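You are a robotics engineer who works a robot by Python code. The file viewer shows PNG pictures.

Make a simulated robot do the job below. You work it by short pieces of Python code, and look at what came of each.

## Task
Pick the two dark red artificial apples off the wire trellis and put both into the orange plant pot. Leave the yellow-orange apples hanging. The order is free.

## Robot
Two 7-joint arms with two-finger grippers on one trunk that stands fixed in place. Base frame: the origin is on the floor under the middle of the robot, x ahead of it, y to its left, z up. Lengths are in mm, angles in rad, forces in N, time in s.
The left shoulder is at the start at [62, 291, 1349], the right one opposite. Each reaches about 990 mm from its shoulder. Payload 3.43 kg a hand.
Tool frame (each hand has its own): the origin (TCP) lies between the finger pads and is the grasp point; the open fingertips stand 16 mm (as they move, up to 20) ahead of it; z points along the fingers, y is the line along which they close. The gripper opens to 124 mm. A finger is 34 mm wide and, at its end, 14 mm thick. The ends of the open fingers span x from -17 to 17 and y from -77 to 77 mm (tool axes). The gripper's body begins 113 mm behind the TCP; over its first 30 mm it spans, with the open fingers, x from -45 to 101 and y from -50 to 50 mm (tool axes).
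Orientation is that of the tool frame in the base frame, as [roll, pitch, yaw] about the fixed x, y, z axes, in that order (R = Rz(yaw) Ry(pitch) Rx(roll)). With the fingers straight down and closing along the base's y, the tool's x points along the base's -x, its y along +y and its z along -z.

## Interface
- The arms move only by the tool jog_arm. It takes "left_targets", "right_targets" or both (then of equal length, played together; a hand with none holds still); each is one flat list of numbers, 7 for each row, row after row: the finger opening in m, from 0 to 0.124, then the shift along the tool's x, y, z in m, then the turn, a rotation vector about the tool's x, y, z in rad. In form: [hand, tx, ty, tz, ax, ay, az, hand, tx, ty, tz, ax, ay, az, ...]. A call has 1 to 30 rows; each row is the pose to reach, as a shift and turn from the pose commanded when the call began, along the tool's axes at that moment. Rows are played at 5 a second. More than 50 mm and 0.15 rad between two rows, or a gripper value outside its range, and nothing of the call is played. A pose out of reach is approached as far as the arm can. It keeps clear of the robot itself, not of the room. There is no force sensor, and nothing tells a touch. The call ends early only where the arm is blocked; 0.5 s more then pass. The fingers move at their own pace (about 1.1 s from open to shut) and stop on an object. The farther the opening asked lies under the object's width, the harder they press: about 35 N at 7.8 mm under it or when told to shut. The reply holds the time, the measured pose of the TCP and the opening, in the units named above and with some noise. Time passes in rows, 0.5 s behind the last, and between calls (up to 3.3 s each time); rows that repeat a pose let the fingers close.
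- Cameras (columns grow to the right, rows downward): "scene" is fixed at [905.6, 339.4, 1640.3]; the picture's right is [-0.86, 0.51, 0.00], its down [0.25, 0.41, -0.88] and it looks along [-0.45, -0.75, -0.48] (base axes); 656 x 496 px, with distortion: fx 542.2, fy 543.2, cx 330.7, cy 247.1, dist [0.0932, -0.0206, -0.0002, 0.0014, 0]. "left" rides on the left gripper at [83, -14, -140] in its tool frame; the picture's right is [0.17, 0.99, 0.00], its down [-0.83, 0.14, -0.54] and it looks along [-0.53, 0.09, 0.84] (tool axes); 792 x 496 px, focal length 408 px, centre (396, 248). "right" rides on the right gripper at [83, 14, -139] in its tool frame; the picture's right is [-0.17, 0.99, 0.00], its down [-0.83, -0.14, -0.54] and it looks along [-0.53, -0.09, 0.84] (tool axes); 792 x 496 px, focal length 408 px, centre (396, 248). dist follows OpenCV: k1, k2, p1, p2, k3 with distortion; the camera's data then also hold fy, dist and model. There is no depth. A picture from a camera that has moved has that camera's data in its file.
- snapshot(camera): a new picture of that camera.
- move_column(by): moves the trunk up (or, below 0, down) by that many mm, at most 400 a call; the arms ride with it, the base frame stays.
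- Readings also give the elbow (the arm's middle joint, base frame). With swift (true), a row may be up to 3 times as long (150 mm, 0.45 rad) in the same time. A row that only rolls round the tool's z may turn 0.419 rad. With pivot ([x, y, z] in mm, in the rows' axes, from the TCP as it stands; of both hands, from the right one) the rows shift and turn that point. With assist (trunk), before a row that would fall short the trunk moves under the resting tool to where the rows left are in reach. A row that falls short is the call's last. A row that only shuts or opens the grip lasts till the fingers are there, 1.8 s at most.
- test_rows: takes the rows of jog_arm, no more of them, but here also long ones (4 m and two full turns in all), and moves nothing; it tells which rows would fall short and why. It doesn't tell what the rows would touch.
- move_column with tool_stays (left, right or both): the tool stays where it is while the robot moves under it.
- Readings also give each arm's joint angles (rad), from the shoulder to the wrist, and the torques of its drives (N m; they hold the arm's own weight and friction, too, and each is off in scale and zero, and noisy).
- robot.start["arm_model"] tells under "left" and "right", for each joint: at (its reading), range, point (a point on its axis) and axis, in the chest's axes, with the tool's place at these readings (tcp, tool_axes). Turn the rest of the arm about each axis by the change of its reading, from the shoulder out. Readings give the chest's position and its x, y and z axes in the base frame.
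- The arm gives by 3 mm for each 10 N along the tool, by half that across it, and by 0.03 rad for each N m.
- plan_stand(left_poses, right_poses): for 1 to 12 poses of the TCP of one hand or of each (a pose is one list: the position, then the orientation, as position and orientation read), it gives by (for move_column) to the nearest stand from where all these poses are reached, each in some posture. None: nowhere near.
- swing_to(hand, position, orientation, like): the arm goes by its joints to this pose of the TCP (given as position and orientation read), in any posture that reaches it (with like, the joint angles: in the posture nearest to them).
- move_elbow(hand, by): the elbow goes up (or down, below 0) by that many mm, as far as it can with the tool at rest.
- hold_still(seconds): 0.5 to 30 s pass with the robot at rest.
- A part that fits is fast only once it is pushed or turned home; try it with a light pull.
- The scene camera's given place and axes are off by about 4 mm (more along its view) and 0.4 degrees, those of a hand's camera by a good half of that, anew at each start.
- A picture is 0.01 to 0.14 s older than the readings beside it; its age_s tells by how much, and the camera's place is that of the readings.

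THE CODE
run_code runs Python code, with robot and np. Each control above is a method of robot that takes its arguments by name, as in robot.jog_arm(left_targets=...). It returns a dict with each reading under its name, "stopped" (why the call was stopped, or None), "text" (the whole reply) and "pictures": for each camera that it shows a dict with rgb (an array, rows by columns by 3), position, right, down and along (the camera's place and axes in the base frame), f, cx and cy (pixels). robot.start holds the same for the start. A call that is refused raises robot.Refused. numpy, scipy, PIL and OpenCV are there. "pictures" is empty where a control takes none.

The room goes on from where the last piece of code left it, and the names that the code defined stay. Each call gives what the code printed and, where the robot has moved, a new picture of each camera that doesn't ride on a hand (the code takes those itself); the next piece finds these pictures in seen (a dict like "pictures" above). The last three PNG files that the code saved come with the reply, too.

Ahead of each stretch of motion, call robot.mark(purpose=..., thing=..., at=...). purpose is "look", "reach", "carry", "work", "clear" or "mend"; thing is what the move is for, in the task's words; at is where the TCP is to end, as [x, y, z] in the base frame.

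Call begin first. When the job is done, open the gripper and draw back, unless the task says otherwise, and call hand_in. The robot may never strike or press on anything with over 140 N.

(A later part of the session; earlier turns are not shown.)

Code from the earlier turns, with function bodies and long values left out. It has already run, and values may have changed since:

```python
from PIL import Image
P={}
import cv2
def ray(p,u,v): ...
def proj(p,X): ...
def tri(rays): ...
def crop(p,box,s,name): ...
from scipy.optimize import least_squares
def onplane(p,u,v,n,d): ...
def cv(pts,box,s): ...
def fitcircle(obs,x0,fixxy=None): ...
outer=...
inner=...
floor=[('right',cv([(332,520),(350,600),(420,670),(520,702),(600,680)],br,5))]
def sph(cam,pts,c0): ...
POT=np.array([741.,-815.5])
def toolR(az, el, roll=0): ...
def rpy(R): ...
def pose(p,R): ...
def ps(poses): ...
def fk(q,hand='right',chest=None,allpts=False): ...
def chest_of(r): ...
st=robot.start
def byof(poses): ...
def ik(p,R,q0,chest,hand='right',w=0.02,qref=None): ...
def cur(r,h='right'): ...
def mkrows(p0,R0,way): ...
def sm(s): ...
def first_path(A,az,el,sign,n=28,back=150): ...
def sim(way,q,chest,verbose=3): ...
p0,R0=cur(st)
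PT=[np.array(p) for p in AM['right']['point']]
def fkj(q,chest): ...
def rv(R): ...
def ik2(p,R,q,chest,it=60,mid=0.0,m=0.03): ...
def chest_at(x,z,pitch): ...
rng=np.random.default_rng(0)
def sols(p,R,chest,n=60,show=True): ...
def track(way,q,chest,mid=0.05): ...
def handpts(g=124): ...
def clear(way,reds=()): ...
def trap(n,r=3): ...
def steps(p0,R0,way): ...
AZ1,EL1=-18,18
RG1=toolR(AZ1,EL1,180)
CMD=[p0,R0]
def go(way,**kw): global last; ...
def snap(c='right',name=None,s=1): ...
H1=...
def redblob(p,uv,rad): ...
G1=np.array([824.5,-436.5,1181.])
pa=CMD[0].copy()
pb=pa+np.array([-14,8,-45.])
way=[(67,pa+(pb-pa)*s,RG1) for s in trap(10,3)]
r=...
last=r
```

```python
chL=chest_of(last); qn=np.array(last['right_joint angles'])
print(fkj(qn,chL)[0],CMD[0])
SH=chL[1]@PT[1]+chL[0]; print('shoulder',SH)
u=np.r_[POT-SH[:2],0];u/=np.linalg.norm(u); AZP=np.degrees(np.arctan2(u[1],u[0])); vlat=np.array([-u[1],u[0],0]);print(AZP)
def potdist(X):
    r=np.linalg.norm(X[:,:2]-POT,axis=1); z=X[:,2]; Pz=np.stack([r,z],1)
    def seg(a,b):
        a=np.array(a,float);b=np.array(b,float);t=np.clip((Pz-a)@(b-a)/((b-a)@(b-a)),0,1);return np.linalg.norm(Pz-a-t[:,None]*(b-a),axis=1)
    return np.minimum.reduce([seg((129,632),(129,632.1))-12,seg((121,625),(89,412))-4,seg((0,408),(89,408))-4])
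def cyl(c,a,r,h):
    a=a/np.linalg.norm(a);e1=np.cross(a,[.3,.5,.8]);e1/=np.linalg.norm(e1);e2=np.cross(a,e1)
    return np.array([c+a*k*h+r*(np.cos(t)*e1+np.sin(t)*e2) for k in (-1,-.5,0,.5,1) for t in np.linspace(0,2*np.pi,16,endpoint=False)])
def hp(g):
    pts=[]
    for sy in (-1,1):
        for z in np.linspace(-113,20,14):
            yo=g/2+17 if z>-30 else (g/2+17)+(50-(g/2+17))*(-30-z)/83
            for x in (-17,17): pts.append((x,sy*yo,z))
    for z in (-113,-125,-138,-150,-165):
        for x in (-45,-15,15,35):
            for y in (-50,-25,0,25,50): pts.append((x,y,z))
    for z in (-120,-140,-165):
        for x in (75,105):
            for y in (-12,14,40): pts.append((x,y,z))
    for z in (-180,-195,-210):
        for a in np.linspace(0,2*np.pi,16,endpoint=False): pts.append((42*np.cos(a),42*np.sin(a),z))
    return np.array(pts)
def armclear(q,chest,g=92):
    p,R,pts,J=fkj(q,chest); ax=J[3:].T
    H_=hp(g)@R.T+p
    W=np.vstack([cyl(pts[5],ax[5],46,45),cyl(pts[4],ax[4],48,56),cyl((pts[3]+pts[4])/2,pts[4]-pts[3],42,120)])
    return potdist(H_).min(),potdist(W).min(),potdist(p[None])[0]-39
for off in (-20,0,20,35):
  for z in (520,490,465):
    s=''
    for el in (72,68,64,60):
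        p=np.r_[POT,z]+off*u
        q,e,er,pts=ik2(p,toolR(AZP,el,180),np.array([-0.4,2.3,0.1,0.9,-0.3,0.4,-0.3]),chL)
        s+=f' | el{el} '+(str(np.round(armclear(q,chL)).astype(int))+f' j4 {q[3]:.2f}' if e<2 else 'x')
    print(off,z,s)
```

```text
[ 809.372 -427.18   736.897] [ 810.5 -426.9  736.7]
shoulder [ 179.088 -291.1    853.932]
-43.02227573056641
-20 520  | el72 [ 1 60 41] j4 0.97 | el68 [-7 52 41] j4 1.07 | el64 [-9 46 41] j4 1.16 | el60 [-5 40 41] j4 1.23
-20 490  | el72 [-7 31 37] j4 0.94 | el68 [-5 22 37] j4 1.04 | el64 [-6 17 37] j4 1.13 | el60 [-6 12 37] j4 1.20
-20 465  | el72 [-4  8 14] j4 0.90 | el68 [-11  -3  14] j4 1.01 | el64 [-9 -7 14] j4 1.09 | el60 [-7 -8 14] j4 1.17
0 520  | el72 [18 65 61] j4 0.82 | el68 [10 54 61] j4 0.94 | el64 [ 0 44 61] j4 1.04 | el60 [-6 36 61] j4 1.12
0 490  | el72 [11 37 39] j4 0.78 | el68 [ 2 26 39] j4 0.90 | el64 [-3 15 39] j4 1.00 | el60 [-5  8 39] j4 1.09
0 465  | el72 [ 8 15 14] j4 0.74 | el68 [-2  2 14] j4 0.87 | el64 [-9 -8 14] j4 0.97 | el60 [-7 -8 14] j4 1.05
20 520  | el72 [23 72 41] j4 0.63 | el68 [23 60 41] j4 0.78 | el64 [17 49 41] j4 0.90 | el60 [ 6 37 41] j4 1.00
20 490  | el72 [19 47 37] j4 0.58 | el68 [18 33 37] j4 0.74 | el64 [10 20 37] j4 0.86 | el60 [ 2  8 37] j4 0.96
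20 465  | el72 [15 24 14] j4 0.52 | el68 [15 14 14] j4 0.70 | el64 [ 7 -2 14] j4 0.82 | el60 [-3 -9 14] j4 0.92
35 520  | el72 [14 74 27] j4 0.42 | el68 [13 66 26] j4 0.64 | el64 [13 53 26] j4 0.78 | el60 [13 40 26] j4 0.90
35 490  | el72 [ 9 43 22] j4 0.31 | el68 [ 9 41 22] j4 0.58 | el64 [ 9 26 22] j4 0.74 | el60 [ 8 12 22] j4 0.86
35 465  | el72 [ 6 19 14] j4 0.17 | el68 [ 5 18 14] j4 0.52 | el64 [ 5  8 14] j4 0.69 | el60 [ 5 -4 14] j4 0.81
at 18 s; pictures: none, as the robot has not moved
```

```python
pa=CMD[0].copy(); OVER=np.r_[POT,705.]-15*u; ELO=63
way=[(67,pa+(OVER-pa)*s+np.array([0,0,12*np.sin(np.pi*s)]),toolR(AZ1+(AZP-AZ1)*s,EL1+(ELO-EL1)*s,180)) for s in trap(16,4)]
def descent(g,off,z,el,lat=0,n=12,p0=None,el0=None):
    p0=OVER if p0 is None else p0; el0=ELO if el0 is None else el0
    pe=np.r_[POT,z]+off*u+lat*vlat; out=[]
    for s in trap(n,3):
        k=min(1,s*1.25); k=k*(2-k)
        out.append((g,np.r_[p0[:2]+(pe[:2]-p0[:2])*(0.5*k+0.5*s),p0[2]+(pe[2]-p0[2])*s],toolR(AZP,el0+(el-el0)*k,180)))
    return out
dn=descent(67,20,475,70)
print(steps(*CMD,way))
Q,w,e=track(way+dn,qn,chL);print(w,e,Q[15],Q[-1])
print(np.round([armclear(q,chL,77) for q in Q]).T)
t=robot.test_rows(right_targets=mkrows(*CMD,way+dn))['text'];print(t)
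if 'short' not in t:
    robot.mark(purpose='carry',thing='dark red apple (first) to the orange plant pot',at=[float(v) for v in dn[-1][1]])
    go(way); H2=snap('right',s=1.5)
```

```text
(np.float64(30.2), 0.069)
0.24 0.0 [-0.001  2.136  0.613  0.991 -1.131  0.19  -0.876] [-0.735  2.329  0.602  0.448 -0.677  0.596 -0.71 ]
[[206. 192. 172. 146. 121.  98.  79.  66.  60.  64.  61.  48.  48.  58.  67.  72.  69.  63.  60.  56.  50.  45.  38.  33.  28.  23.  23.  22.]
 [320. 313. 304. 292. 280. 270. 260. 251. 243. 236. 230. 225. 222. 222. 222. 222. 215. 202. 181. 161. 141. 120. 100.  80.  60.  41.  28.  22.]
 [228. 214. 194. 167. 142. 117.  94.  73.  56.  44.  41.  46.  59.  72.  81.  84.  82.  79.  77.  77.  70.  63.  56.  50.  45.  40.  32.  24.]]
every row is in reach
stopped: None t 22.1 pos [ 728.6 -805.1  705.8] err [-1.4  0.2  0.8] 0.004 w 76.7
 q [0.002, 2.129, 0.621, 0.993, -1.138, 0.185, -0.883] tau [19.64, 14.13, 7.3, -3.83, 0.78, -0.6, 0.0] elbow [361.2, -607.8, 979.8] chest [165.3, -1.7, 867.6]
at 22 s; pictures: scene, right.png
```

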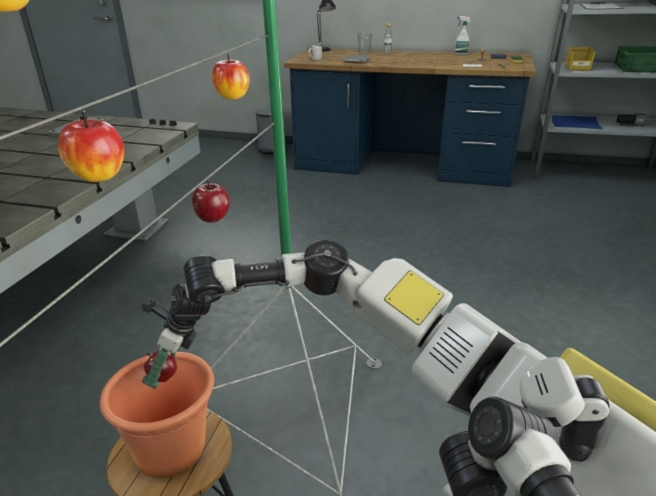

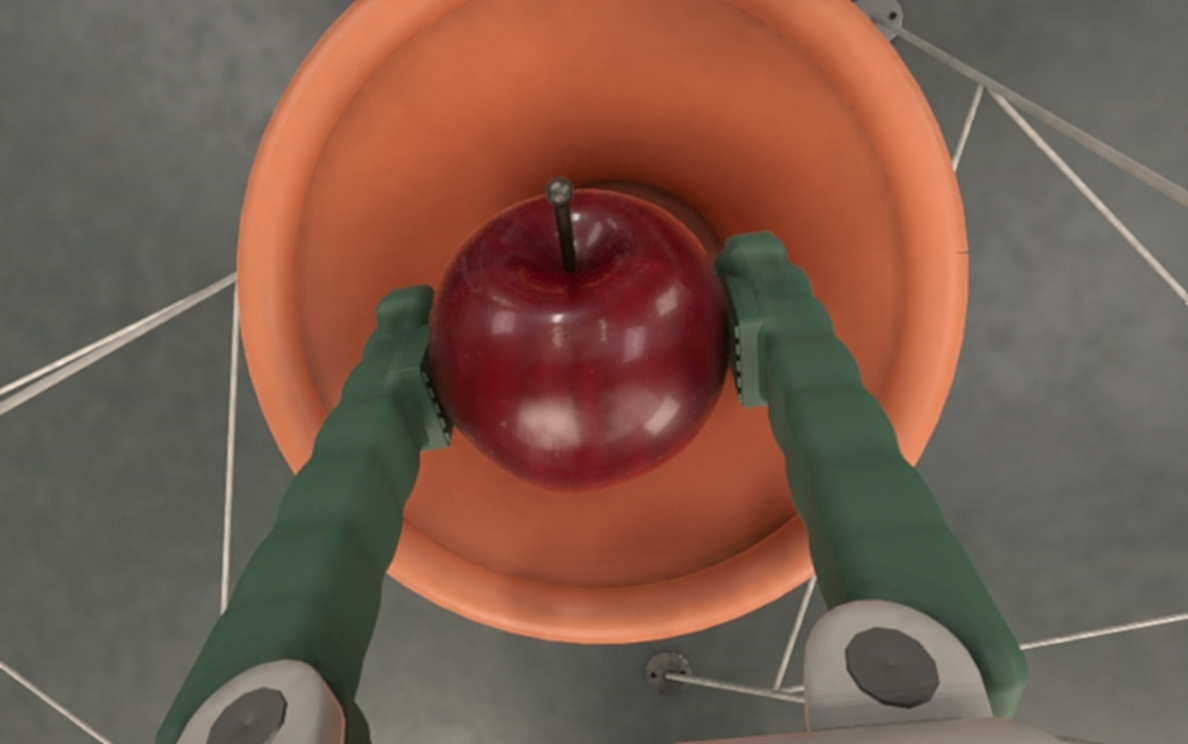

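```python
P['H2']=H2;P['H1']=H1
c15=lambda pts:cv(pts,(0,0),1.5)
o2=('H2',c15([(352,0),(285,90),(245,200),(237,290),(255,390),(295,470),(390,577),(490,627),(610,644),(720,625),(812,577),(917,465),(957,360),(968,255),(945,145),(900,60),(855,3)]))
i2=('H2',c15([(440,0),(370,60),(320,150),(298,260),(305,350),(325,410),(405,515),(480,562),(610,588),(720,566),(797,515),(890,380),(905,280),(880,160),(830,70),(745,0)]))
o1=('H1',c15([(960,421),(1020,425),(1100,460),(1155,520),(1172,580),(1150,635),(1090,665)]))
o,r_=fitcircle(outer+[o2,o1],[742,-815,630,140]);print('outer',o,r_)
i,r_=fitcircle(inner+[i2],[742,-815,630,118]);print('inner',i,r_)
def fitfixed(obs,z):
    X=np.array([onplane(P[obs[0]],a,b,np.array([0,0,1.]),z) for a,b in obs[1]])[:,:2]
    s=least_squares(lambda x:np.linalg.norm(X-x[:2],axis=1)-x[2],[741,-815,130]);return s.x,np.abs(s.fun).max()
for z in (625,632,640): print(z,fitfixed(o2,z),fitfixed(i2,z))
f,r_=fitcircle(floor+[('H2',c15([(580,182),(620,180),(670,195),(705,222),(722,245)]))],[742,-825,420,80],fixxy=o[:2]);print('floor',f[2:],r_)
crop(robot.snapshot(camera='scene')['pictures']['scene'],(80,230,360,496),4,'a.png')
```

```text
outer [ 744.508 -814.876  634.83   138.561] [-2.3 -7.9 -0.8  1.4  5.2  4.1  3.9  5.3  2.7  5.5  4.6  3.7 -1.8 -4.5 -4.6 -1.4 -2.7 -4.4 -1.3  3.8  4.3  3.7  3.3  3.4  2.8  1.   1.  -0.5 -2.2
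 -3.  -4.  -4.1 -5.  -4.2 -3.8 -3.2 -1.6  4.4  4.2  4.1 -0.1 -3.  -4.1 -2.1]
inner [ 744.794 -815.982  630.484  118.015] [-0.7 -3.4 -4.5 -0.8  4.1  6.7  2.1 -3.1 -3.4 -2.5  3.3  5.   1.8 -0.5  0.3 -0.3 -3.7 -2.6  4.2 -0.6  0.2 -0.9 -0.5 -2.5  7.2  6.9  4.3  2.2  1.9
  1.7  0.2 -0.8 -1.9 -2.1 -3.9 -4.  -4.4 -4.2 -1.4  0.7]
625 (array([ 749.304, -813.223,  143.963]), np.float64(1.2491114652513318)) (array([ 749.912, -815.599,  120.899]), np.float64(2.931433188113033))
632 (array([ 748.728, -813.532,  139.794]), np.float64(1.2129352967035345)) (array([ 749.318, -815.84 ,  117.398]), np.float64(2.8465344221590527))
640 (array([ 748.069, -813.886,  135.029]), np.float64(1.1715911044128973)) (array([ 748.639, -816.114,  113.396]), np.float64(2.7495072590085243))
floor [415.157  87.281] [ 2.3  1.9 -1.5 -1.  -1.4  4.6  1.2 -1.6 -2.4 -2.2]
at 22 s; pictures: a.png
```

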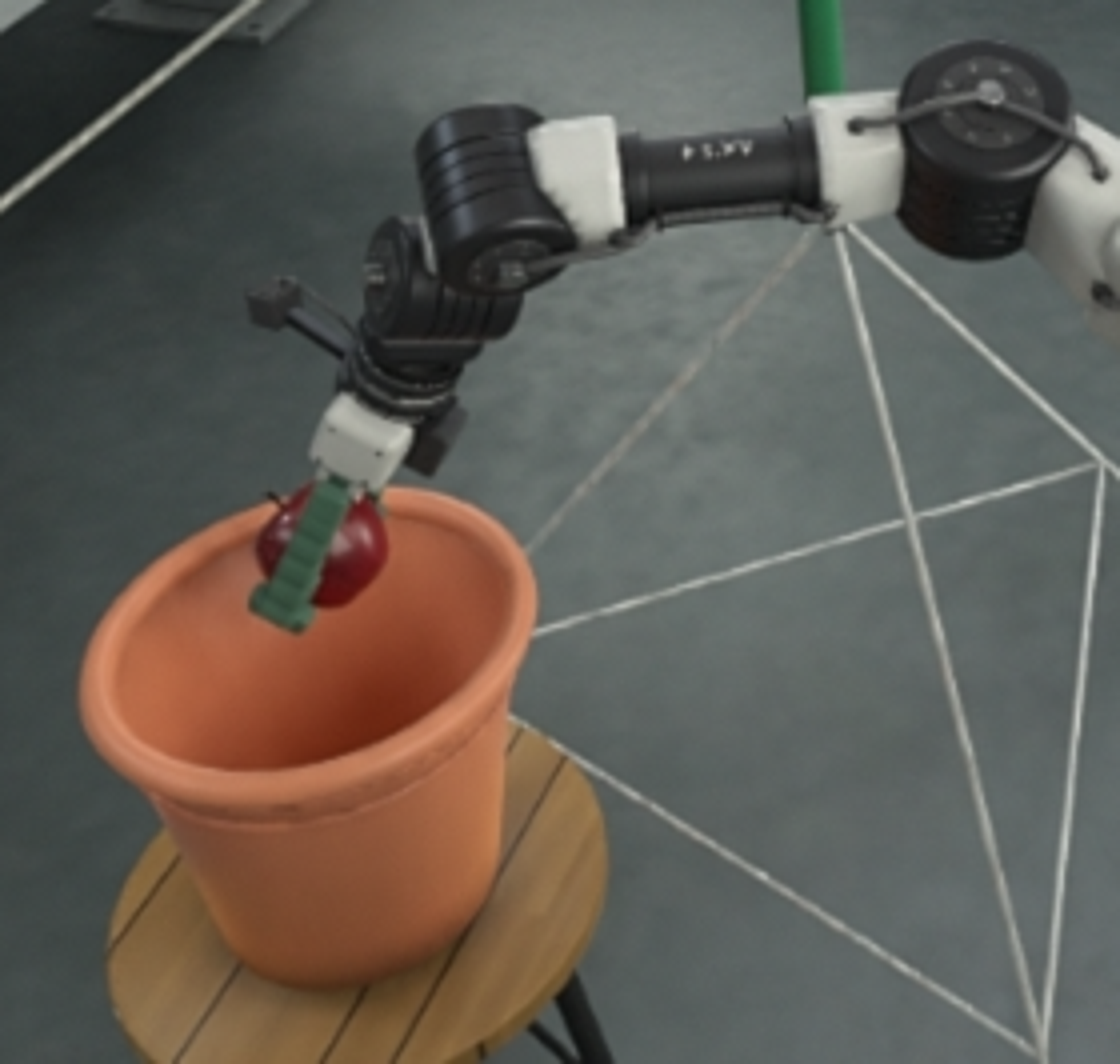

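```python
S2=robot.snapshot(camera='scene')['pictures']['scene']
def overlay(p,box,s,X,name,col=(0,255,255)):
    im=np.array(Image.fromarray(p['rgb']).crop(box).resize(((box[2]-box[0])*s,(box[3]-box[1])*s),Image.BICUBIC))
    for a,b in proj(p,X):
        cv2.circle(im,(int((a+.5-box[0])*s),int((b+.5-box[1])*s)),2,col,-1)
    Image.fromarray(im).save(name)
pc,Rc=cur(last)
overlay(S2,(120,250,240,400),8,hp(77)@Rc.T+pc,'a.png')
overlay(P['scene'],(260,0,390,190),6,hp(124)@R0.T+p0,'b.png')
pl,Rl=cur(st,'left')
overlay(P['scene'],(500,0,656,280),4,hp(124)*[1,-1,1]@Rl.T+pl,'c.png')
```

```text
at 22 s; pictures: a.png, b.png, c.png
```

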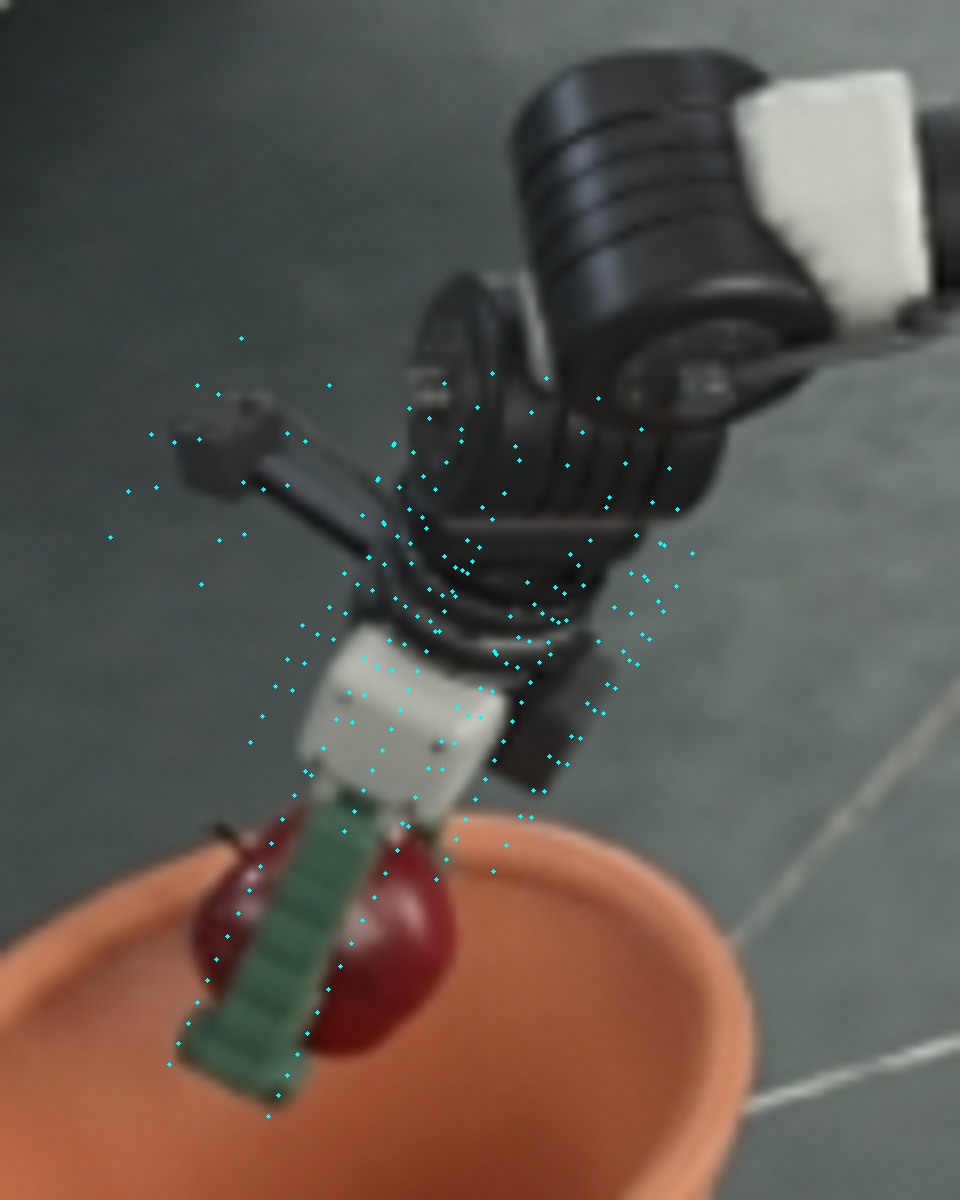

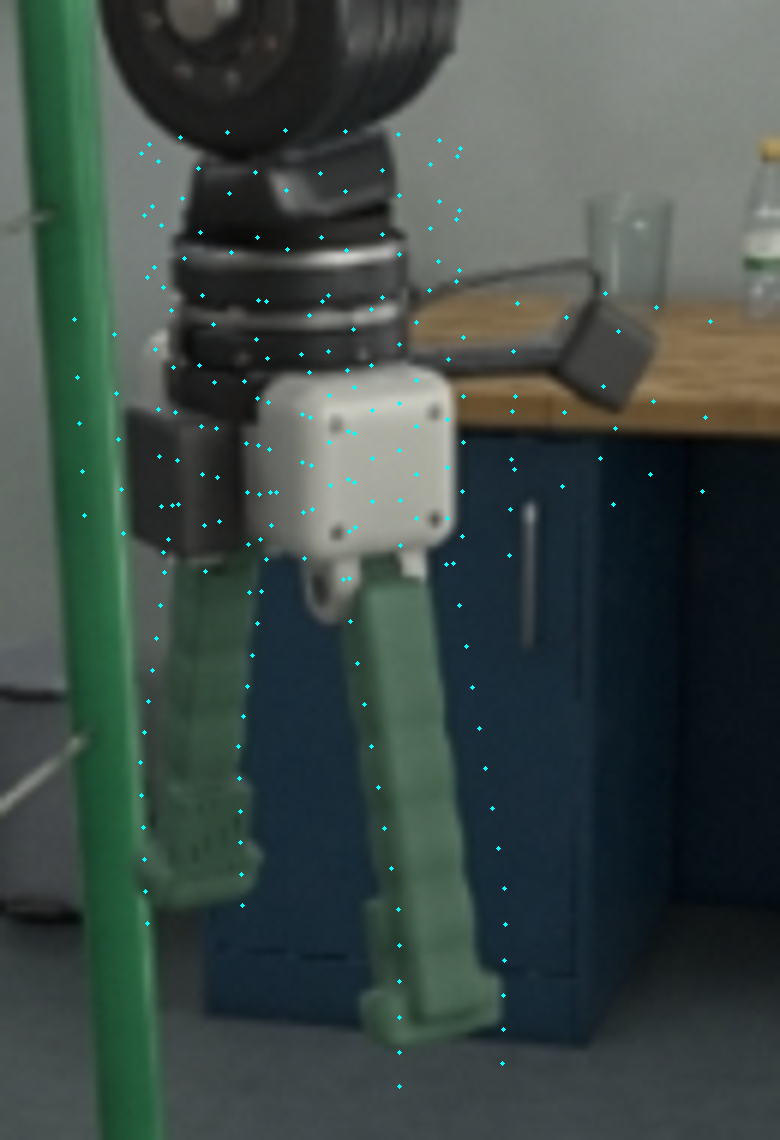

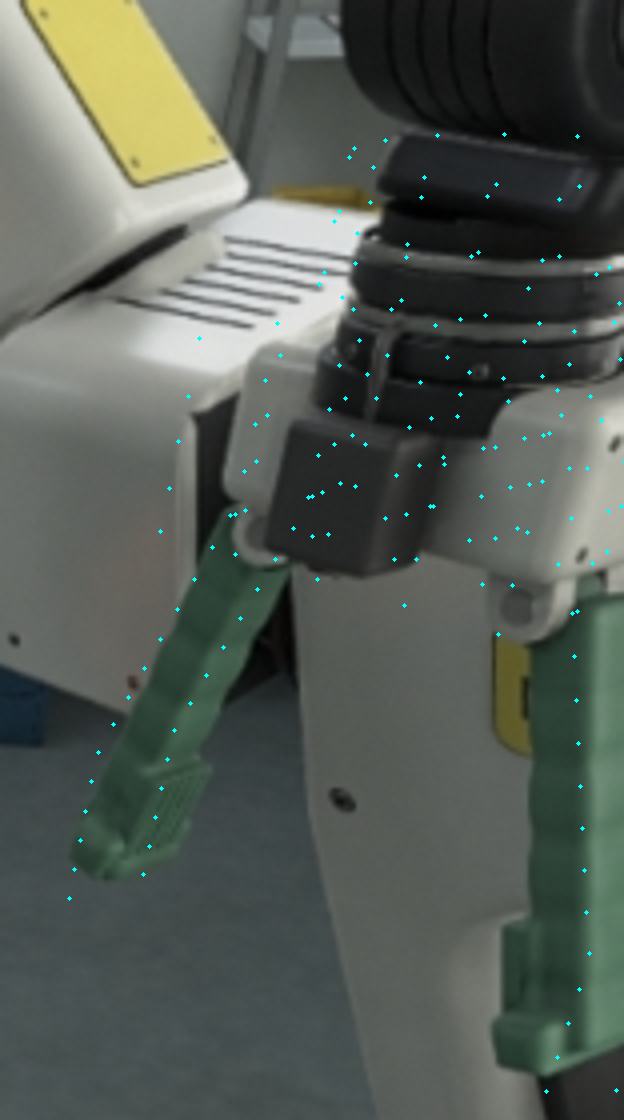

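```python
POT=np.array([747.5,-814.5]); chL=chest_of(last); qn=np.array(last['right_joint angles'])
for el in (70,69,68):
    dn=descent(67,21,468,el,n=14,p0=CMD[0].copy())
    Q,w,e=track(dn,qn,chL);print(el,w,e,Q[-1],np.round([armclear(q,chL,92) for q in Q]).min(0))
    print(robot.test_rows(right_targets=mkrows(*CMD,dn))['text'])
dn=descent(67,21,468,69,n=14,p0=CMD[0].copy())
t=robot.test_rows(right_targets=mkrows(*CMD,dn))['text']
if 'short' not in t:
    robot.mark(purpose='carry',thing='dark red apple (first) into the orange plant pot',at=[float(v) for v in dn[-1][1]])
    go(dn); H3=snap('right')
    print(armclear(np.array(last['right_joint angles']),chest_of(last)))
    crop(robot.snapshot(camera='scene')['pictures']['scene'],(80,270,360,496),4,'a.png')
```

```text
70 0.2 0.1 [-0.782  2.367  0.557  0.376 -0.623  0.662 -0.65 ] [15. 18. 17.]
every row is in reach
69 0.22 0.0 [-0.758  2.342  0.608  0.433 -0.653  0.585 -0.688] [14. 14. 17.]
every row is in reach
68 0.25 0.0 [-0.735  2.316  0.641  0.492 -0.664  0.517 -0.705] [14. 10. 17.]
every row is in reach
stopped: None t 25.4 pos [ 761.7 -828.7  466.2] err [-1.2  0.1 -1.8] 0.003 w 76.7
 q [-0.789, 2.342, 0.675, 0.394, -0.689, 0.572, -0.744] tau [23.54, -0.61, 1.47, -7.15, 0.6, -0.46, -0.03] elbow [459.6, -553.0, 815.9] chest [166.1, -0.8, 871.2]
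(np.float64(12.802518392784766), np.float64(12.530198020907495), np.float64(16.266769300346027))
at 25 s; pictures: scene, right.png, a.png
```

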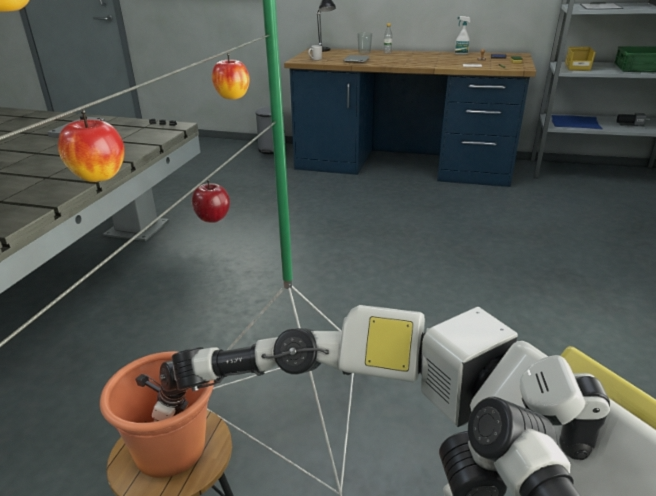

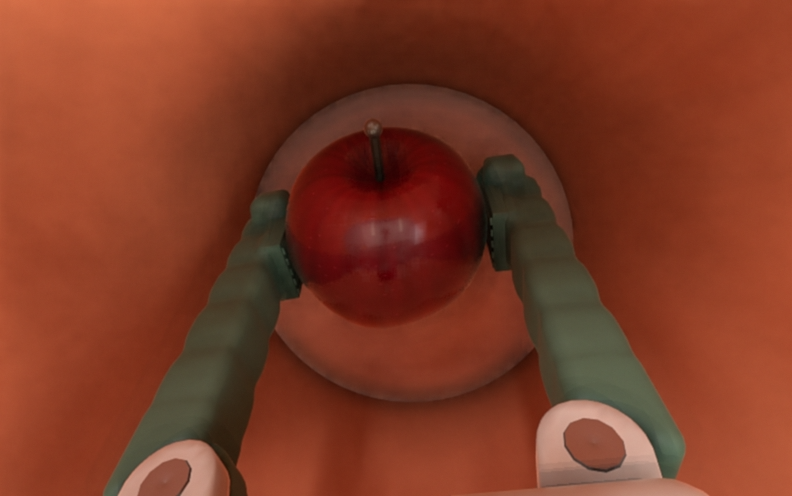

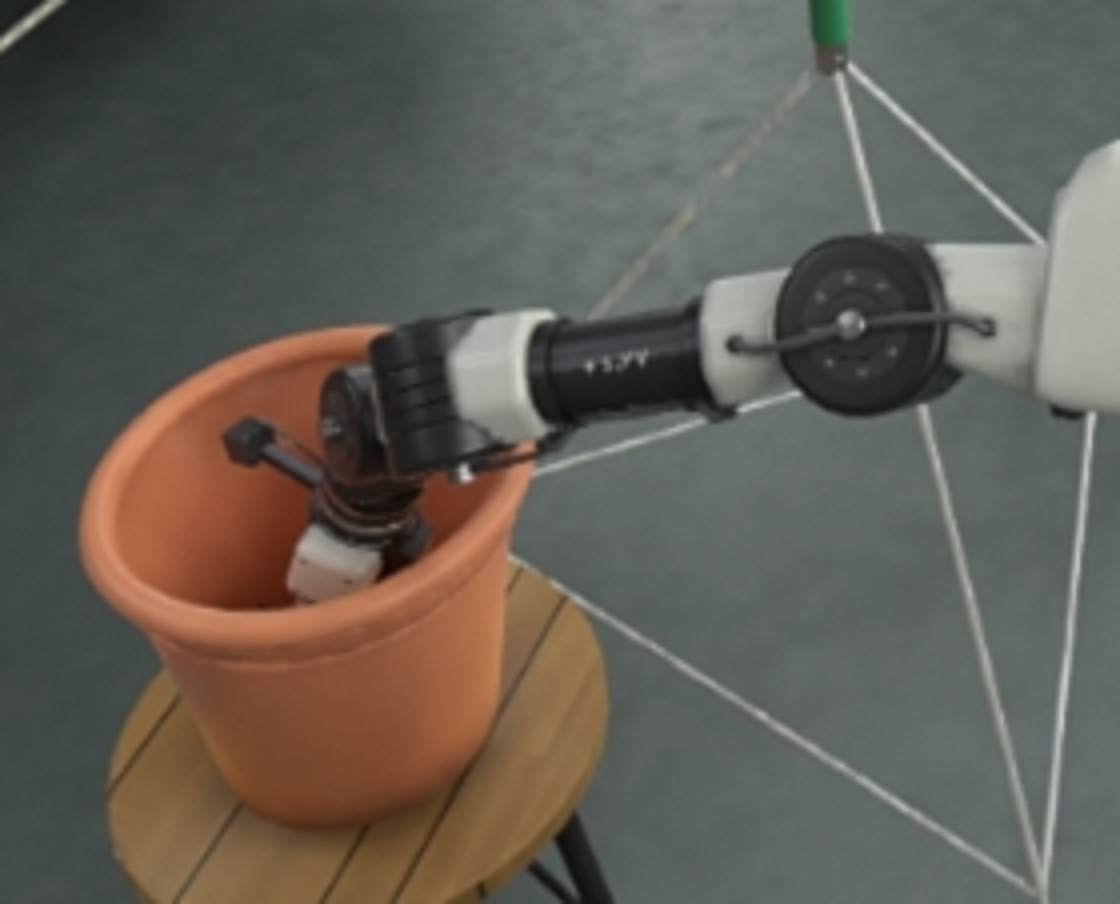

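```python
OVER=np.r_[POT,705.]-15*u
dnr=descent(97,21,468,69,n=11,p0=OVER)
up=[(97,p,R) for g,p,R in dnr[::-1]]+[(97,OVER,toolR(AZP,ELO,180))]
print(steps(*CMD,up))
t=robot.test_rows(right_targets=mkrows(*CMD,up))['text'];print(t)
if 'short' not in t:
    robot.mark(purpose='clear',thing='dark red apple (first), left in the orange plant pot',at=[float(v) for v in OVER])
    go(up); H4=snap('right',s=1.5)
```

```text
(np.float64(27.0), 0.023)
every row is in reach
stopped: None t 28.5 pos [ 736.3 -803.8  703.7] err [-0.2  0.5 -1.3] 0.009 w 96.8
 q [-0.03, 2.147, 0.632, 0.965, -1.129, 0.199, -0.873] tau [18.99, 14.32, 6.88, -4.13, 0.74, -0.43, -0.07] elbow [369.5, -602.3, 987.8] chest [166.1, -0.8, 871.5]
at 29 s; pictures: scene, right.png
```

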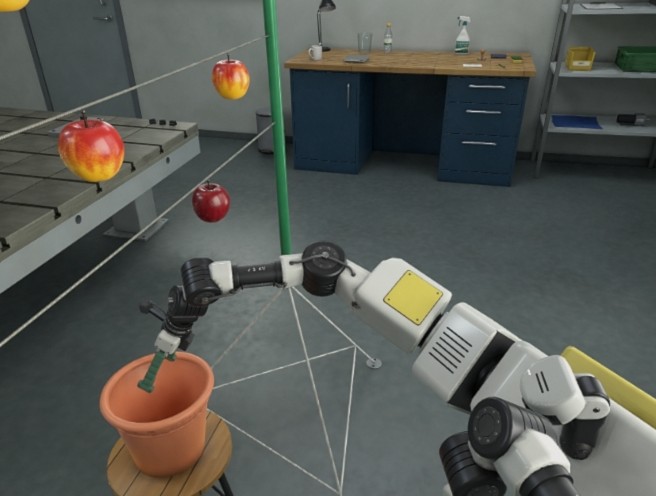

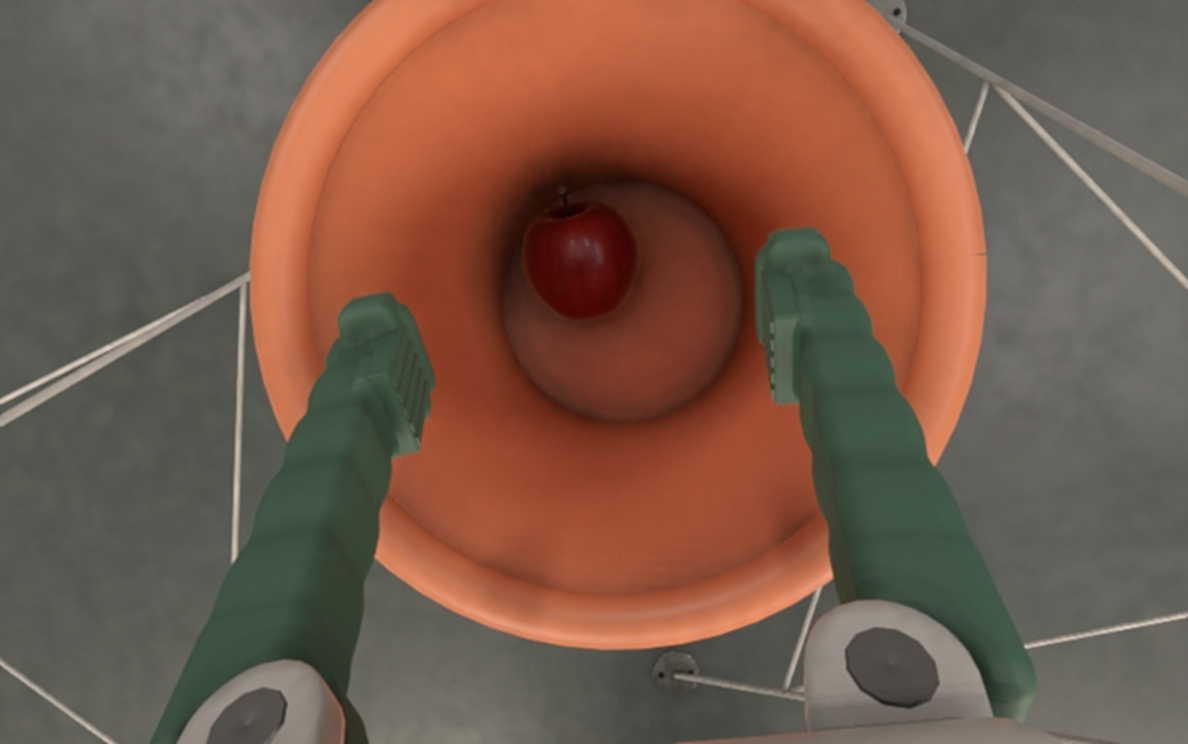

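```python
rb,ab=redblob(H4,(387,173),48); B1=rb[0]+rb[1]*38.5/np.sin(ab); print('apple 1',B1,(B1-np.r_[POT,0])@u,(B1-np.r_[POT,0])@vlat)
A2=np.array([592.5,-668,1182.]); chL=chest_of(last); qn=np.array(last['right_joint angles'])
def bez(cps,ss):
    from math import comb
    n=len(cps)-1; tt=np.linspace(0,1,400)
    C=np.array([sum(comb(n,k)*t**k*(1-t)**(n-k)*np.array(cps[k],float) for k in range(n+1)) for t in tt])
    L=np.r_[0,np.cumsum(np.linalg.norm(np.diff(C,axis=0),axis=1))]
    return np.stack([np.interp(np.array(ss)*L[-1],L,C[:,k]) for k in range(3)],1)
def toA2(az,el,n=22,back=115,dz=-25):
    R=toolR(az,el,180); pre=A2-back*toolR(az,0)[:,2]+[0,0,dz]; pa=CMD[0]
    ss=trap(n,4); C=bez([pa,pa+np.array([-110,110,140]),pre+np.array([-10,10,-200]),pre],ss)
    way=[(97+27*min(1,max(0,2*s-.4)),p,toolR(AZP+(az-AZP)*s,ELO+(el-ELO)*s,180)) for s,p in zip(ss,C)]
    ext=[(110,A2+(pre-A2)*b,R) for b in (.66,.33,0)]+[(77,A2+np.array([-14,8,-45]),R)]
    return way,ext
for az,el in [(-30,0),(-35,0),(-35,-5),(-30,8)]:
    way,ext=toA2(az,el)
    Q,w,e=track(way+ext,qn,chL)
    print(az,el,steps(*CMD,way),w,e,Q[21],Q[24],'clear',np.round(clear(way,[A2]).min(0)),np.round(clear(ext,[A2]).min(0)),np.round([armclear(q,chL,124) for q in Q]).min(0))
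    print(robot.test_rows(right_targets=mkrows(*CMD,way+ext))['text'])
```

```text
apple 1 [ 774.307 -821.704  531.407] 24.51361078513026 13.023058895797439
-30 0 (np.float64(30.1), 0.059) 0.04 0.3 [ 1.732  2.263  0.106  2.242 -1.169 -0.242 -0.553] [ 1.423  2.191  0.137  1.943 -0.971 -0.349 -0.756] clear [ 92. 196.  75.] [ 31. 122.   9.] [ 57. 226.  79.]
every row is in reach
-35 0 (np.float64(30.1), 0.058) 0.04 0.2 [ 1.598  2.346  0.182  2.268 -1.225 -0.292 -0.394] [ 1.343  2.253  0.175  1.954 -1.031 -0.409 -0.643] clear [ 99. 201.  75.] [ 31. 130.   8.] [ 57. 226.  79.]
every row is in reach
-35 -5 (np.float64(30.1), 0.063) 0.04 0.3 [ 1.63   2.313  0.146  2.328 -1.206 -0.413 -0.384] [ 1.382  2.192  0.147  2.011 -0.992 -0.533 -0.678] clear [100. 200.  76.] [ 30. 141.   6.] [ 57. 226.  79.]
every row is in reach
-30 8 (np.float64(30.1), 0.052) 0.04 0.2 [ 1.646  2.326  0.168  2.135 -1.207 -0.068 -0.564] [ 1.343  2.284  0.183  1.836 -1.026 -0.161 -0.727] clear [ 93. 190.  73.] [ 29. 106.  10.] [ 57. 226.  79.]
every row is in reach
at 29 s; pictures: scene
```

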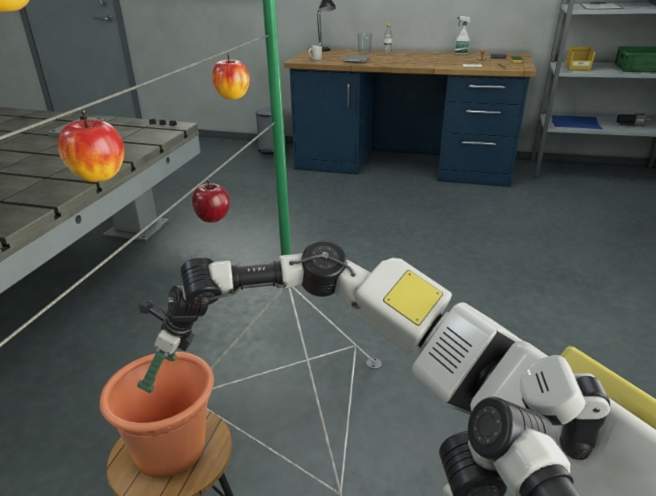

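```python
B1=onplane(H4,580/1.5,259/1.5,np.array([0,0,1.]),451); print('apple 1',B1,(B1-np.r_[POT,0])@u,(B1-np.r_[POT,0])@vlat)
AZ2,EL2=-32,0; RG2=toolR(AZ2,EL2,180)
way,ext=toA2(AZ2,EL2,n=22,dz=-18)
t=robot.test_rows(right_targets=mkrows(*CMD,way+ext))['text'];print(t)
if 'short' not in t:
    robot.mark(purpose='reach',thing='dark red apple (second)',at=[float(v) for v in A2])
    go(way); H5=snap('right',s=1.5); print(proj(H5,A2)*1.5)
```

```text
apple 1 [ 785.402 -822.03   451.   ] 32.8475554167858 20.354553524430784
every row is in reach
stopped: None t 33.9 pos [ 492.4 -607.5 1162.1] err [-2.6 -0.4 -1.9] 0.008 w 121.8
 q [1.676, 2.32, 0.133, 2.232, -1.171, -0.243, -0.496] tau [-1.77, 8.81, 5.27, -6.36, 1.2, -1.27, -0.09] elbow [2.2, -570.0, 1054.8] chest [166.2, -0.3, 869.6]
[[578.286 165.496]]
at 34 s; pictures: scene, right.png
```

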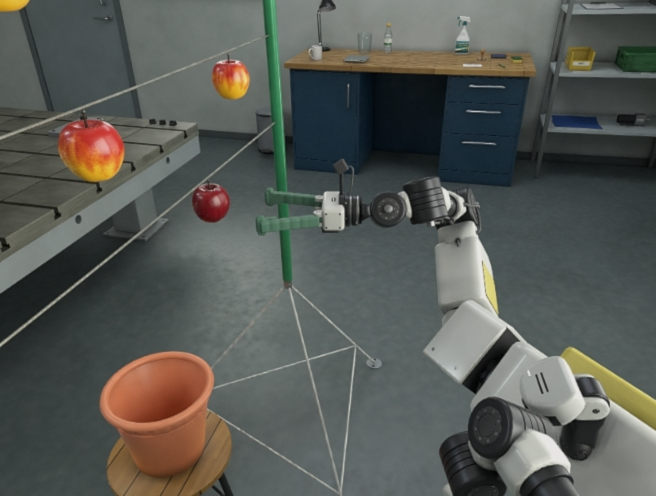

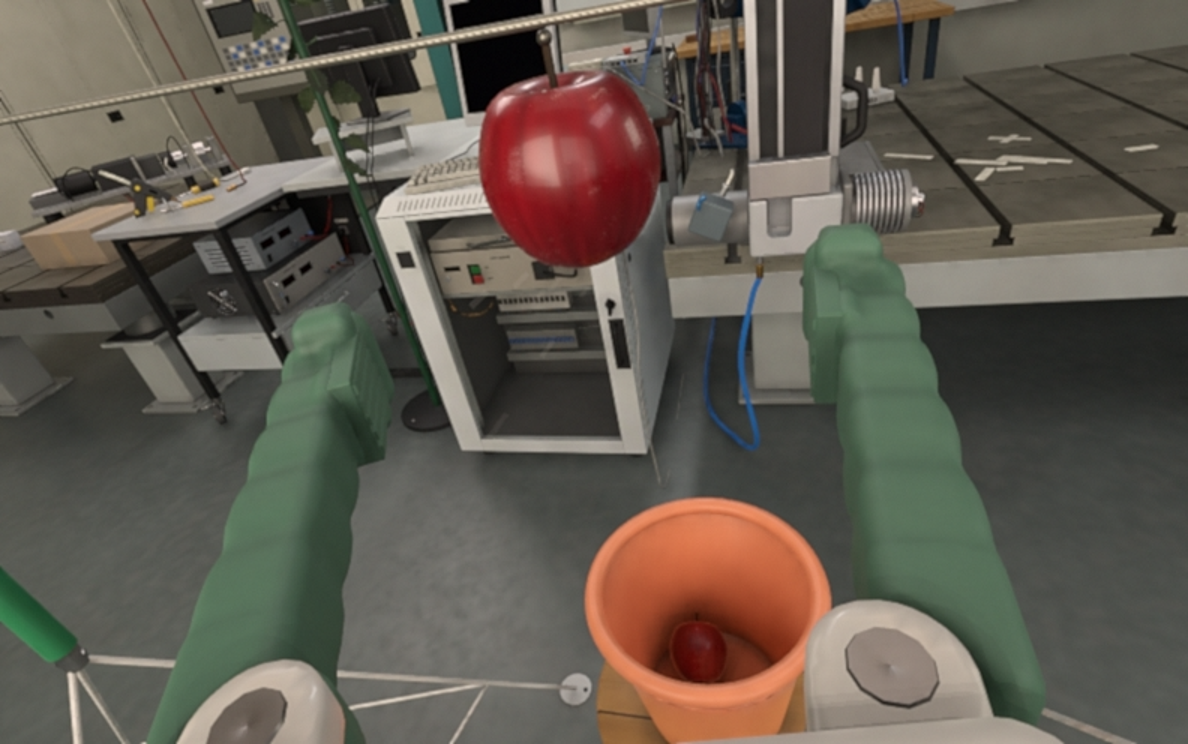

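```python
rh,ah=redblob(H5,(380,111),74); rs,as_=redblob(seen['scene'],(211,202),26)
X,e=tri([rh,rs]);print(X,e,[round(2*np.linalg.norm(X-r_[0])*np.sin(a),1) for r_,a in ((rh,ah),(rs,as_))])
print('stem',tri([ray(H5,543/1.5,37/1.5),ray(P['scene'],208,180.6)]))
assert np.linalg.norm(X-A2)<12
G2=X+2*RG2[:,2]
pa=CMD[0].copy()
way=[(122-18*s,np.r_[pa[:2]+(G2-pa)[:2]*s,pa[2]+(G2-pa)[2]*s*(2-s)],RG2) for s in trap(8,3)]+[(64,G2,RG2)]
t=robot.test_rows(right_targets=mkrows(*CMD,way))['text'];print(t)
if 'short' not in t:
    robot.mark(purpose='reach',thing='dark red apple (second)',at=[float(v) for v in G2])
    go(way); H=snap('right')
    crop(robot.snapshot(camera='scene')['pictures']['scene'],(130,100,390,290),4,'a.png')
```

```text
[ 594.656 -664.84  1180.619] [0.0, 0.0] [np.float64(75.3), np.float64(74.6)]
stem (array([ 595.312, -664.724, 1229.437]), [0.0, 0.0])
every row is in reach
stopped: None t 37.1 pos [ 595.1 -666.6 1179.2] err [-1.3 -0.7 -1.4] 0.006 w 72.3
 q [1.382, 2.238, 0.133, 1.951, -0.969, -0.379, -0.695] tau [3.25, 13.49, 7.97, -5.9, 1.56, -1.13, -0.05] elbow [80.3, -592.2, 1076.4] chest [166.2, -0.1, 869.6]
at 37 s; pictures: scene, right.png, a.png
```

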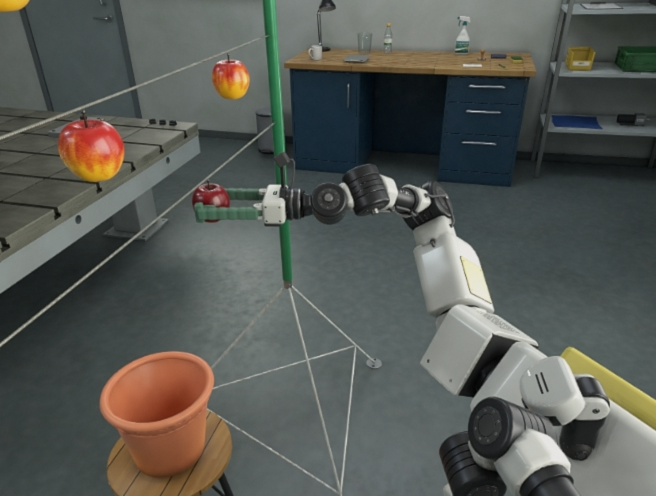

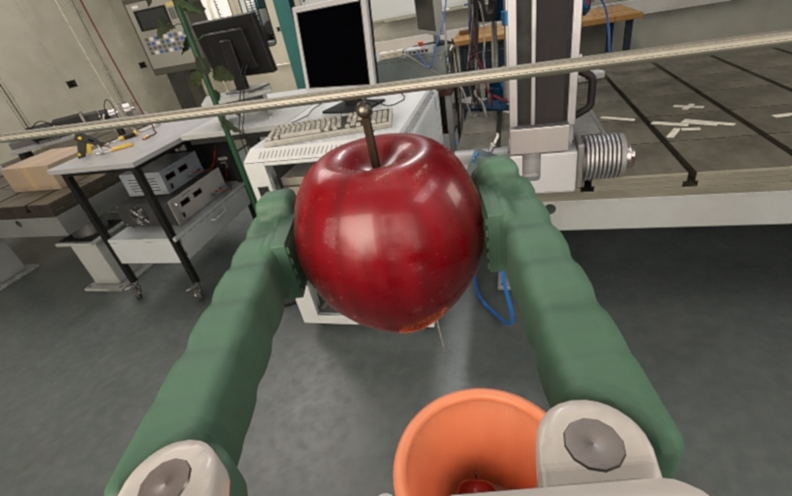

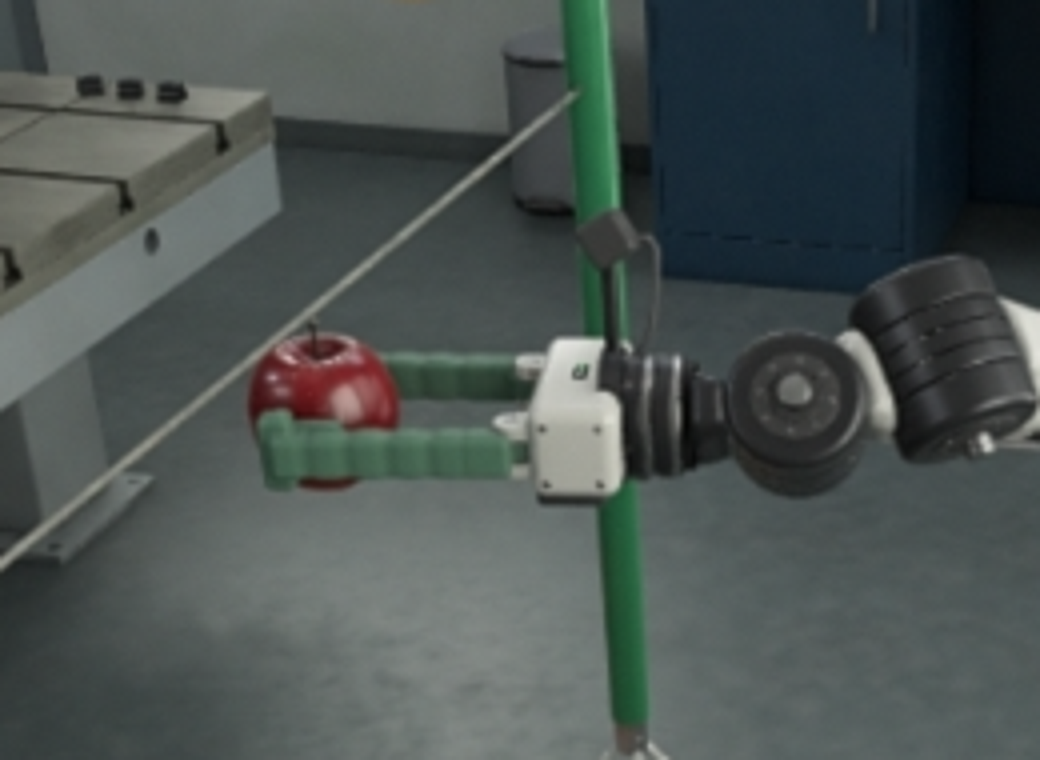

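```python
pa=CMD[0].copy(); pb=pa+np.array([-8,7,-45.])
way=[(64,pa+(pb-pa)*s,RG2) for s in trap(10,3)]
robot.mark(purpose='work',thing='dark red apple (second), off the wire',at=[float(v) for v in pb])
go(way); H6=snap('right')
chL=chest_of(last); qn=np.array(last['right_joint angles'])
B1b=onplane(H5,698/1.5,651/1.5,np.array([0,0,1.]),451); print('apple 1 again',B1b)
def hp(g):
    pts=[]
    for sy in (-1,1):
        for z in np.linspace(-113,20,14):
            yo=g/2+17 if z>-30 else (g/2+17)+(46-(g/2+17))*(-30-z)/83
            for x in (-17,0,17): pts+=[(x,sy*yo,z),(x,sy*(yo-17),z)]
    for z in (-113,-125,-138,-155):
        for x in (-25,25):
            for y in (-51,-25,0,25,51): pts.append((x,y,z))
        for y in (-22,0,22): pts.append((-46,y,z))
    for z in (-125,-140,-165):
        for x in (75,104):
            for y in (-4,14,32): pts.append((x,y,z))
    for z in (-165,-180,-195,-210):
        for a in np.linspace(0,2*np.pi,16,endpoint=False): pts.append((37*np.cos(a),37*np.sin(a),z))
    return np.array(pts)
HP=hp(92); qs=np.array([-0.6,2.3,0.6,0.6,-0.7,0.5,-0.7])
res=[]
for off in (-30,-20,-10,0):
 for lat in (-30,-20,-10,0):
  for el in (71,73,75,77):
   for daz in (-25,0,25):
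    for roll in (150,180,210):
      R=toolR(AZP+daz,el,roll+daz*0); best=None
      for z in (510,500,490,480,470):
        p=np.r_[POT,z]+off*u+lat*vlat; X=HP@R.T+p
        c1=potdist(X).min(); c2=min(np.linalg.norm(np.vstack([X,p+50*R[:,0]])-B1,axis=1).min()-39,np.linalg.norm(p-B1)-76)
        if c1>=12 and c2>=5: best=(z,c1,c2,p)
      if best is None: continue
      q,e,er,pts=ik2(best[3],R,qs,chL,it=25)
      if e<1 and q[3]>0.3:
        a=armclear(q,chL,92)
        if a[1]>12: res.append((best[0],-round(best[1]),off,lat,el,daz,roll,round(best[2]),round(a[1]),round(q[3],2)))
res.sort(); 
for x in res[:25]: print(x)
```

```text
stopped: None t 39.5 pos [ 585.7 -658.8 1134.7] err [-2.7  0.1 -0.9] 0.006 w 72.3
 q [1.473, 2.178, 0.052, 2.093, -1.004, -0.468, -0.651] tau [3.11, 12.99, 7.98, -6.07, 1.52, -1.18, -0.07] elbow [72.1, -606.3, 1052.2] chest [166.3, -0.2, 869.6]
apple 1 again [ 785.494 -818.988  451.   ]
(510, -19, -20, 0, 77, 0, 180, 6, 56, np.float64(0.59))
(510, -18, -20, 0, 77, -25, 150, 6, 61, np.float64(0.48))
(510, -18, -20, 0, 77, -25, 180, 6, 59, np.float64(0.35))
(510, -18, -20, 0, 77, 25, 180, 6, 55, np.float64(0.62))
(510, -18, -20, 0, 77, 25, 210, 6, 54, np.float64(0.53))
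(510, -17, -10, -20, 77, 25, 150, 7, 55, np.float64(0.58))
(510, -16, -20, -10, 75, -25, 150, 9, 56, np.float64(0.59))
(510, -16, -20, -10, 77, -25, 150, 9, 61, np.float64(0.49))
(510, -16, -20, -10, 77, 0, 180, 9, 55, np.float64(0.59))
(510, -16, -20, -10, 77, 25, 180, 9, 54, np.float64(0.62))
(510, -15, -20, -10, 77, 0, 150, 9, 57, np.float64(0.67))
(510, -15, -20, 0, 77, 0, 150, 6, 58, np.float64(0.67))
(510, -15, -20, 0, 77, 0, 210, 6, 55, np.float64(0.48))
(510, -14, -20, -20, 77, 0, 150, 13, 56, np.float64(0.67))
(510, -14, -20, 0, 75, -25, 180, 6, 55, np.float64(0.47))
(510, -14, -20, 0, 75, 0, 180, 6, 52, np.float64(0.69))
(510, -14, -20, 0, 75, 25, 180, 6, 50, np.float64(0.7))
(510, -14, -20, 0, 77, 25, 150, 6, 56, np.float64(0.68))
(510, -14, -10, -20, 77, 25, 180, 7, 54, np.float64(0.5))
(510, -13, -20, -10, 77, 25, 150, 9, 54, np.float64(0.68))
(510, -13, -20, -10, 77, 25, 210, 9, 53, np.float64(0.53))
(510, -13, -20, 0, 75, -25, 150, 6, 57, np.float64(0.58))
(510, -13, -20, 0, 75, 25, 210, 6, 49, np.float64(0.63))
(510, -13, -10, -20, 73, 0, 150, 7, 49, np.float64(0.74))
(510, -13, -10, -20, 75, 0, 150, 7, 54, np.float64(0.66))
at 40 s; pictures: scene, right.png
```

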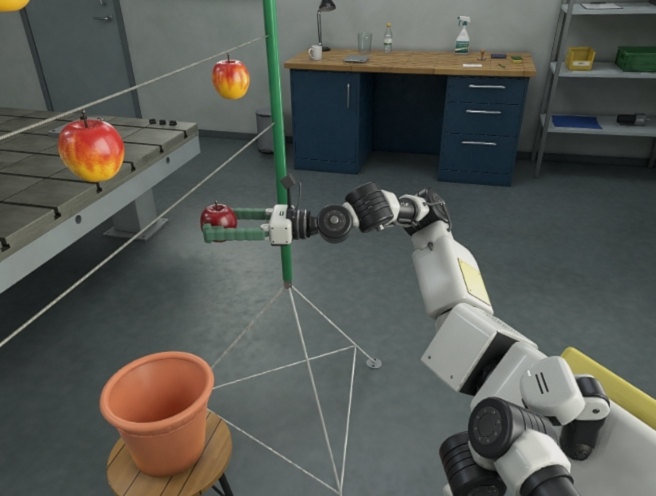

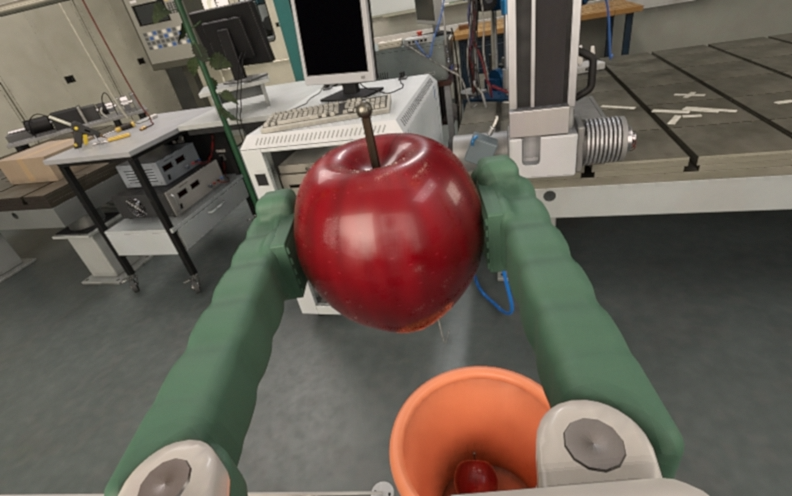

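```python
from scipy.optimize import minimize
B1=np.array([785.4,-821.3,451.]); HP=hp(90)
def evalx(x):
    off,lat,z,el,daz,roll=x
    R=toolR(AZP+daz,el,roll); p=np.r_[POT,z]+off*u+lat*vlat; X=HP@R.T+p
    c1=potdist(X).min(); c2=min(np.linalg.norm(np.vstack([X,p+50*R[:,0]])-B1,axis=1).min()-39,np.linalg.norm(p-B1)-76)
    wr=np.linalg.norm(p-245*R[:,2]-SH)
    return c1,c2,wr,p,R
for x in ([21,0,468,69,0,180],[-20,0,510,77,0,180]): print(evalx(x)[:3])
WR=evalx([21,0,468,69,0,180])[2]
def cost(x):
    c1,c2,wr,p,R=evalx(x)
    return x[2]+10*max(0,13-c1)+10*max(0,3-c2)+10*max(0,wr-WR+2)+0.002*(x[5]-180-x[4])**2+max(0,460-x[2])*5
out=[]
for k in range(10):
    x0=np.array([-22,-15,495,77,0,170])+rng.normal(size=6)*[6,8,8,2,20,25]
    s=minimize(cost,x0,method='Nelder-Mead',options=dict(maxfev=1200,initial_simplex=np.vstack([x0,x0+np.diag([8,8,10,3,15,20])])))
    out.append((s.fun,s.x))
out.sort(key=lambda o:o[0])
for f,x in out[:6]:
    c1,c2,wr,p,R=evalx(x); q,e,er,pts=ik2(p,R,qs,chL)
    print(round(f),np.round(x,1),round(c1),round(c2),np.round(q,2),round(e,1),np.round(armclear(q,chL,90)))
```

```text
(np.float64(15.258722121528734), np.float64(-46.77597891623883), np.float64(723.1783563849395))
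(np.float64(18.709917671842877), np.float64(5.5938786901956234), np.float64(705.4619645305035))
483 [-32.2 -12.8 481.7  82.4  11.5 169.3] 13 3 [-0.67  2.34  0.37  0.47 -0.66  0.9  -1.01] 0.0 [13. 37. 21.]
483 [-32.6 -11.8 481.9  82.3  -8.1 150.7] 13 3 [-0.68  2.37  0.36  0.46 -0.69  0.89 -1.  ] 0.0 [13. 39. 21.]
483 [-31.2 -14.8 481.4  82.4   2.6 156.1] 13 3 [-0.67  2.35  0.35  0.47 -0.64  0.9  -1.07] 0.0 [13. 38. 21.]
483 [-33.9  -7.9 482.9  82.7   1.8 168.1] 13 3 [-0.69  2.37  0.39  0.44 -0.72  0.9  -0.9 ] 0.0 [13. 40. 21.]
484 [-34.2  -6.7 483.5  83.2   7.  175.8] 13 3 [-0.71  2.38  0.39  0.4  -0.71  0.94 -0.86] 0.1 [13. 41. 21.]
484 [-34.7  -5.2 483.6  82.6  21.5 193.5] 13 3 [-0.7   2.35  0.43  0.42 -0.72  0.92 -0.83] 0.1 [13. 39. 21.]
at 40 s; pictures: none, as the robot has not moved
```

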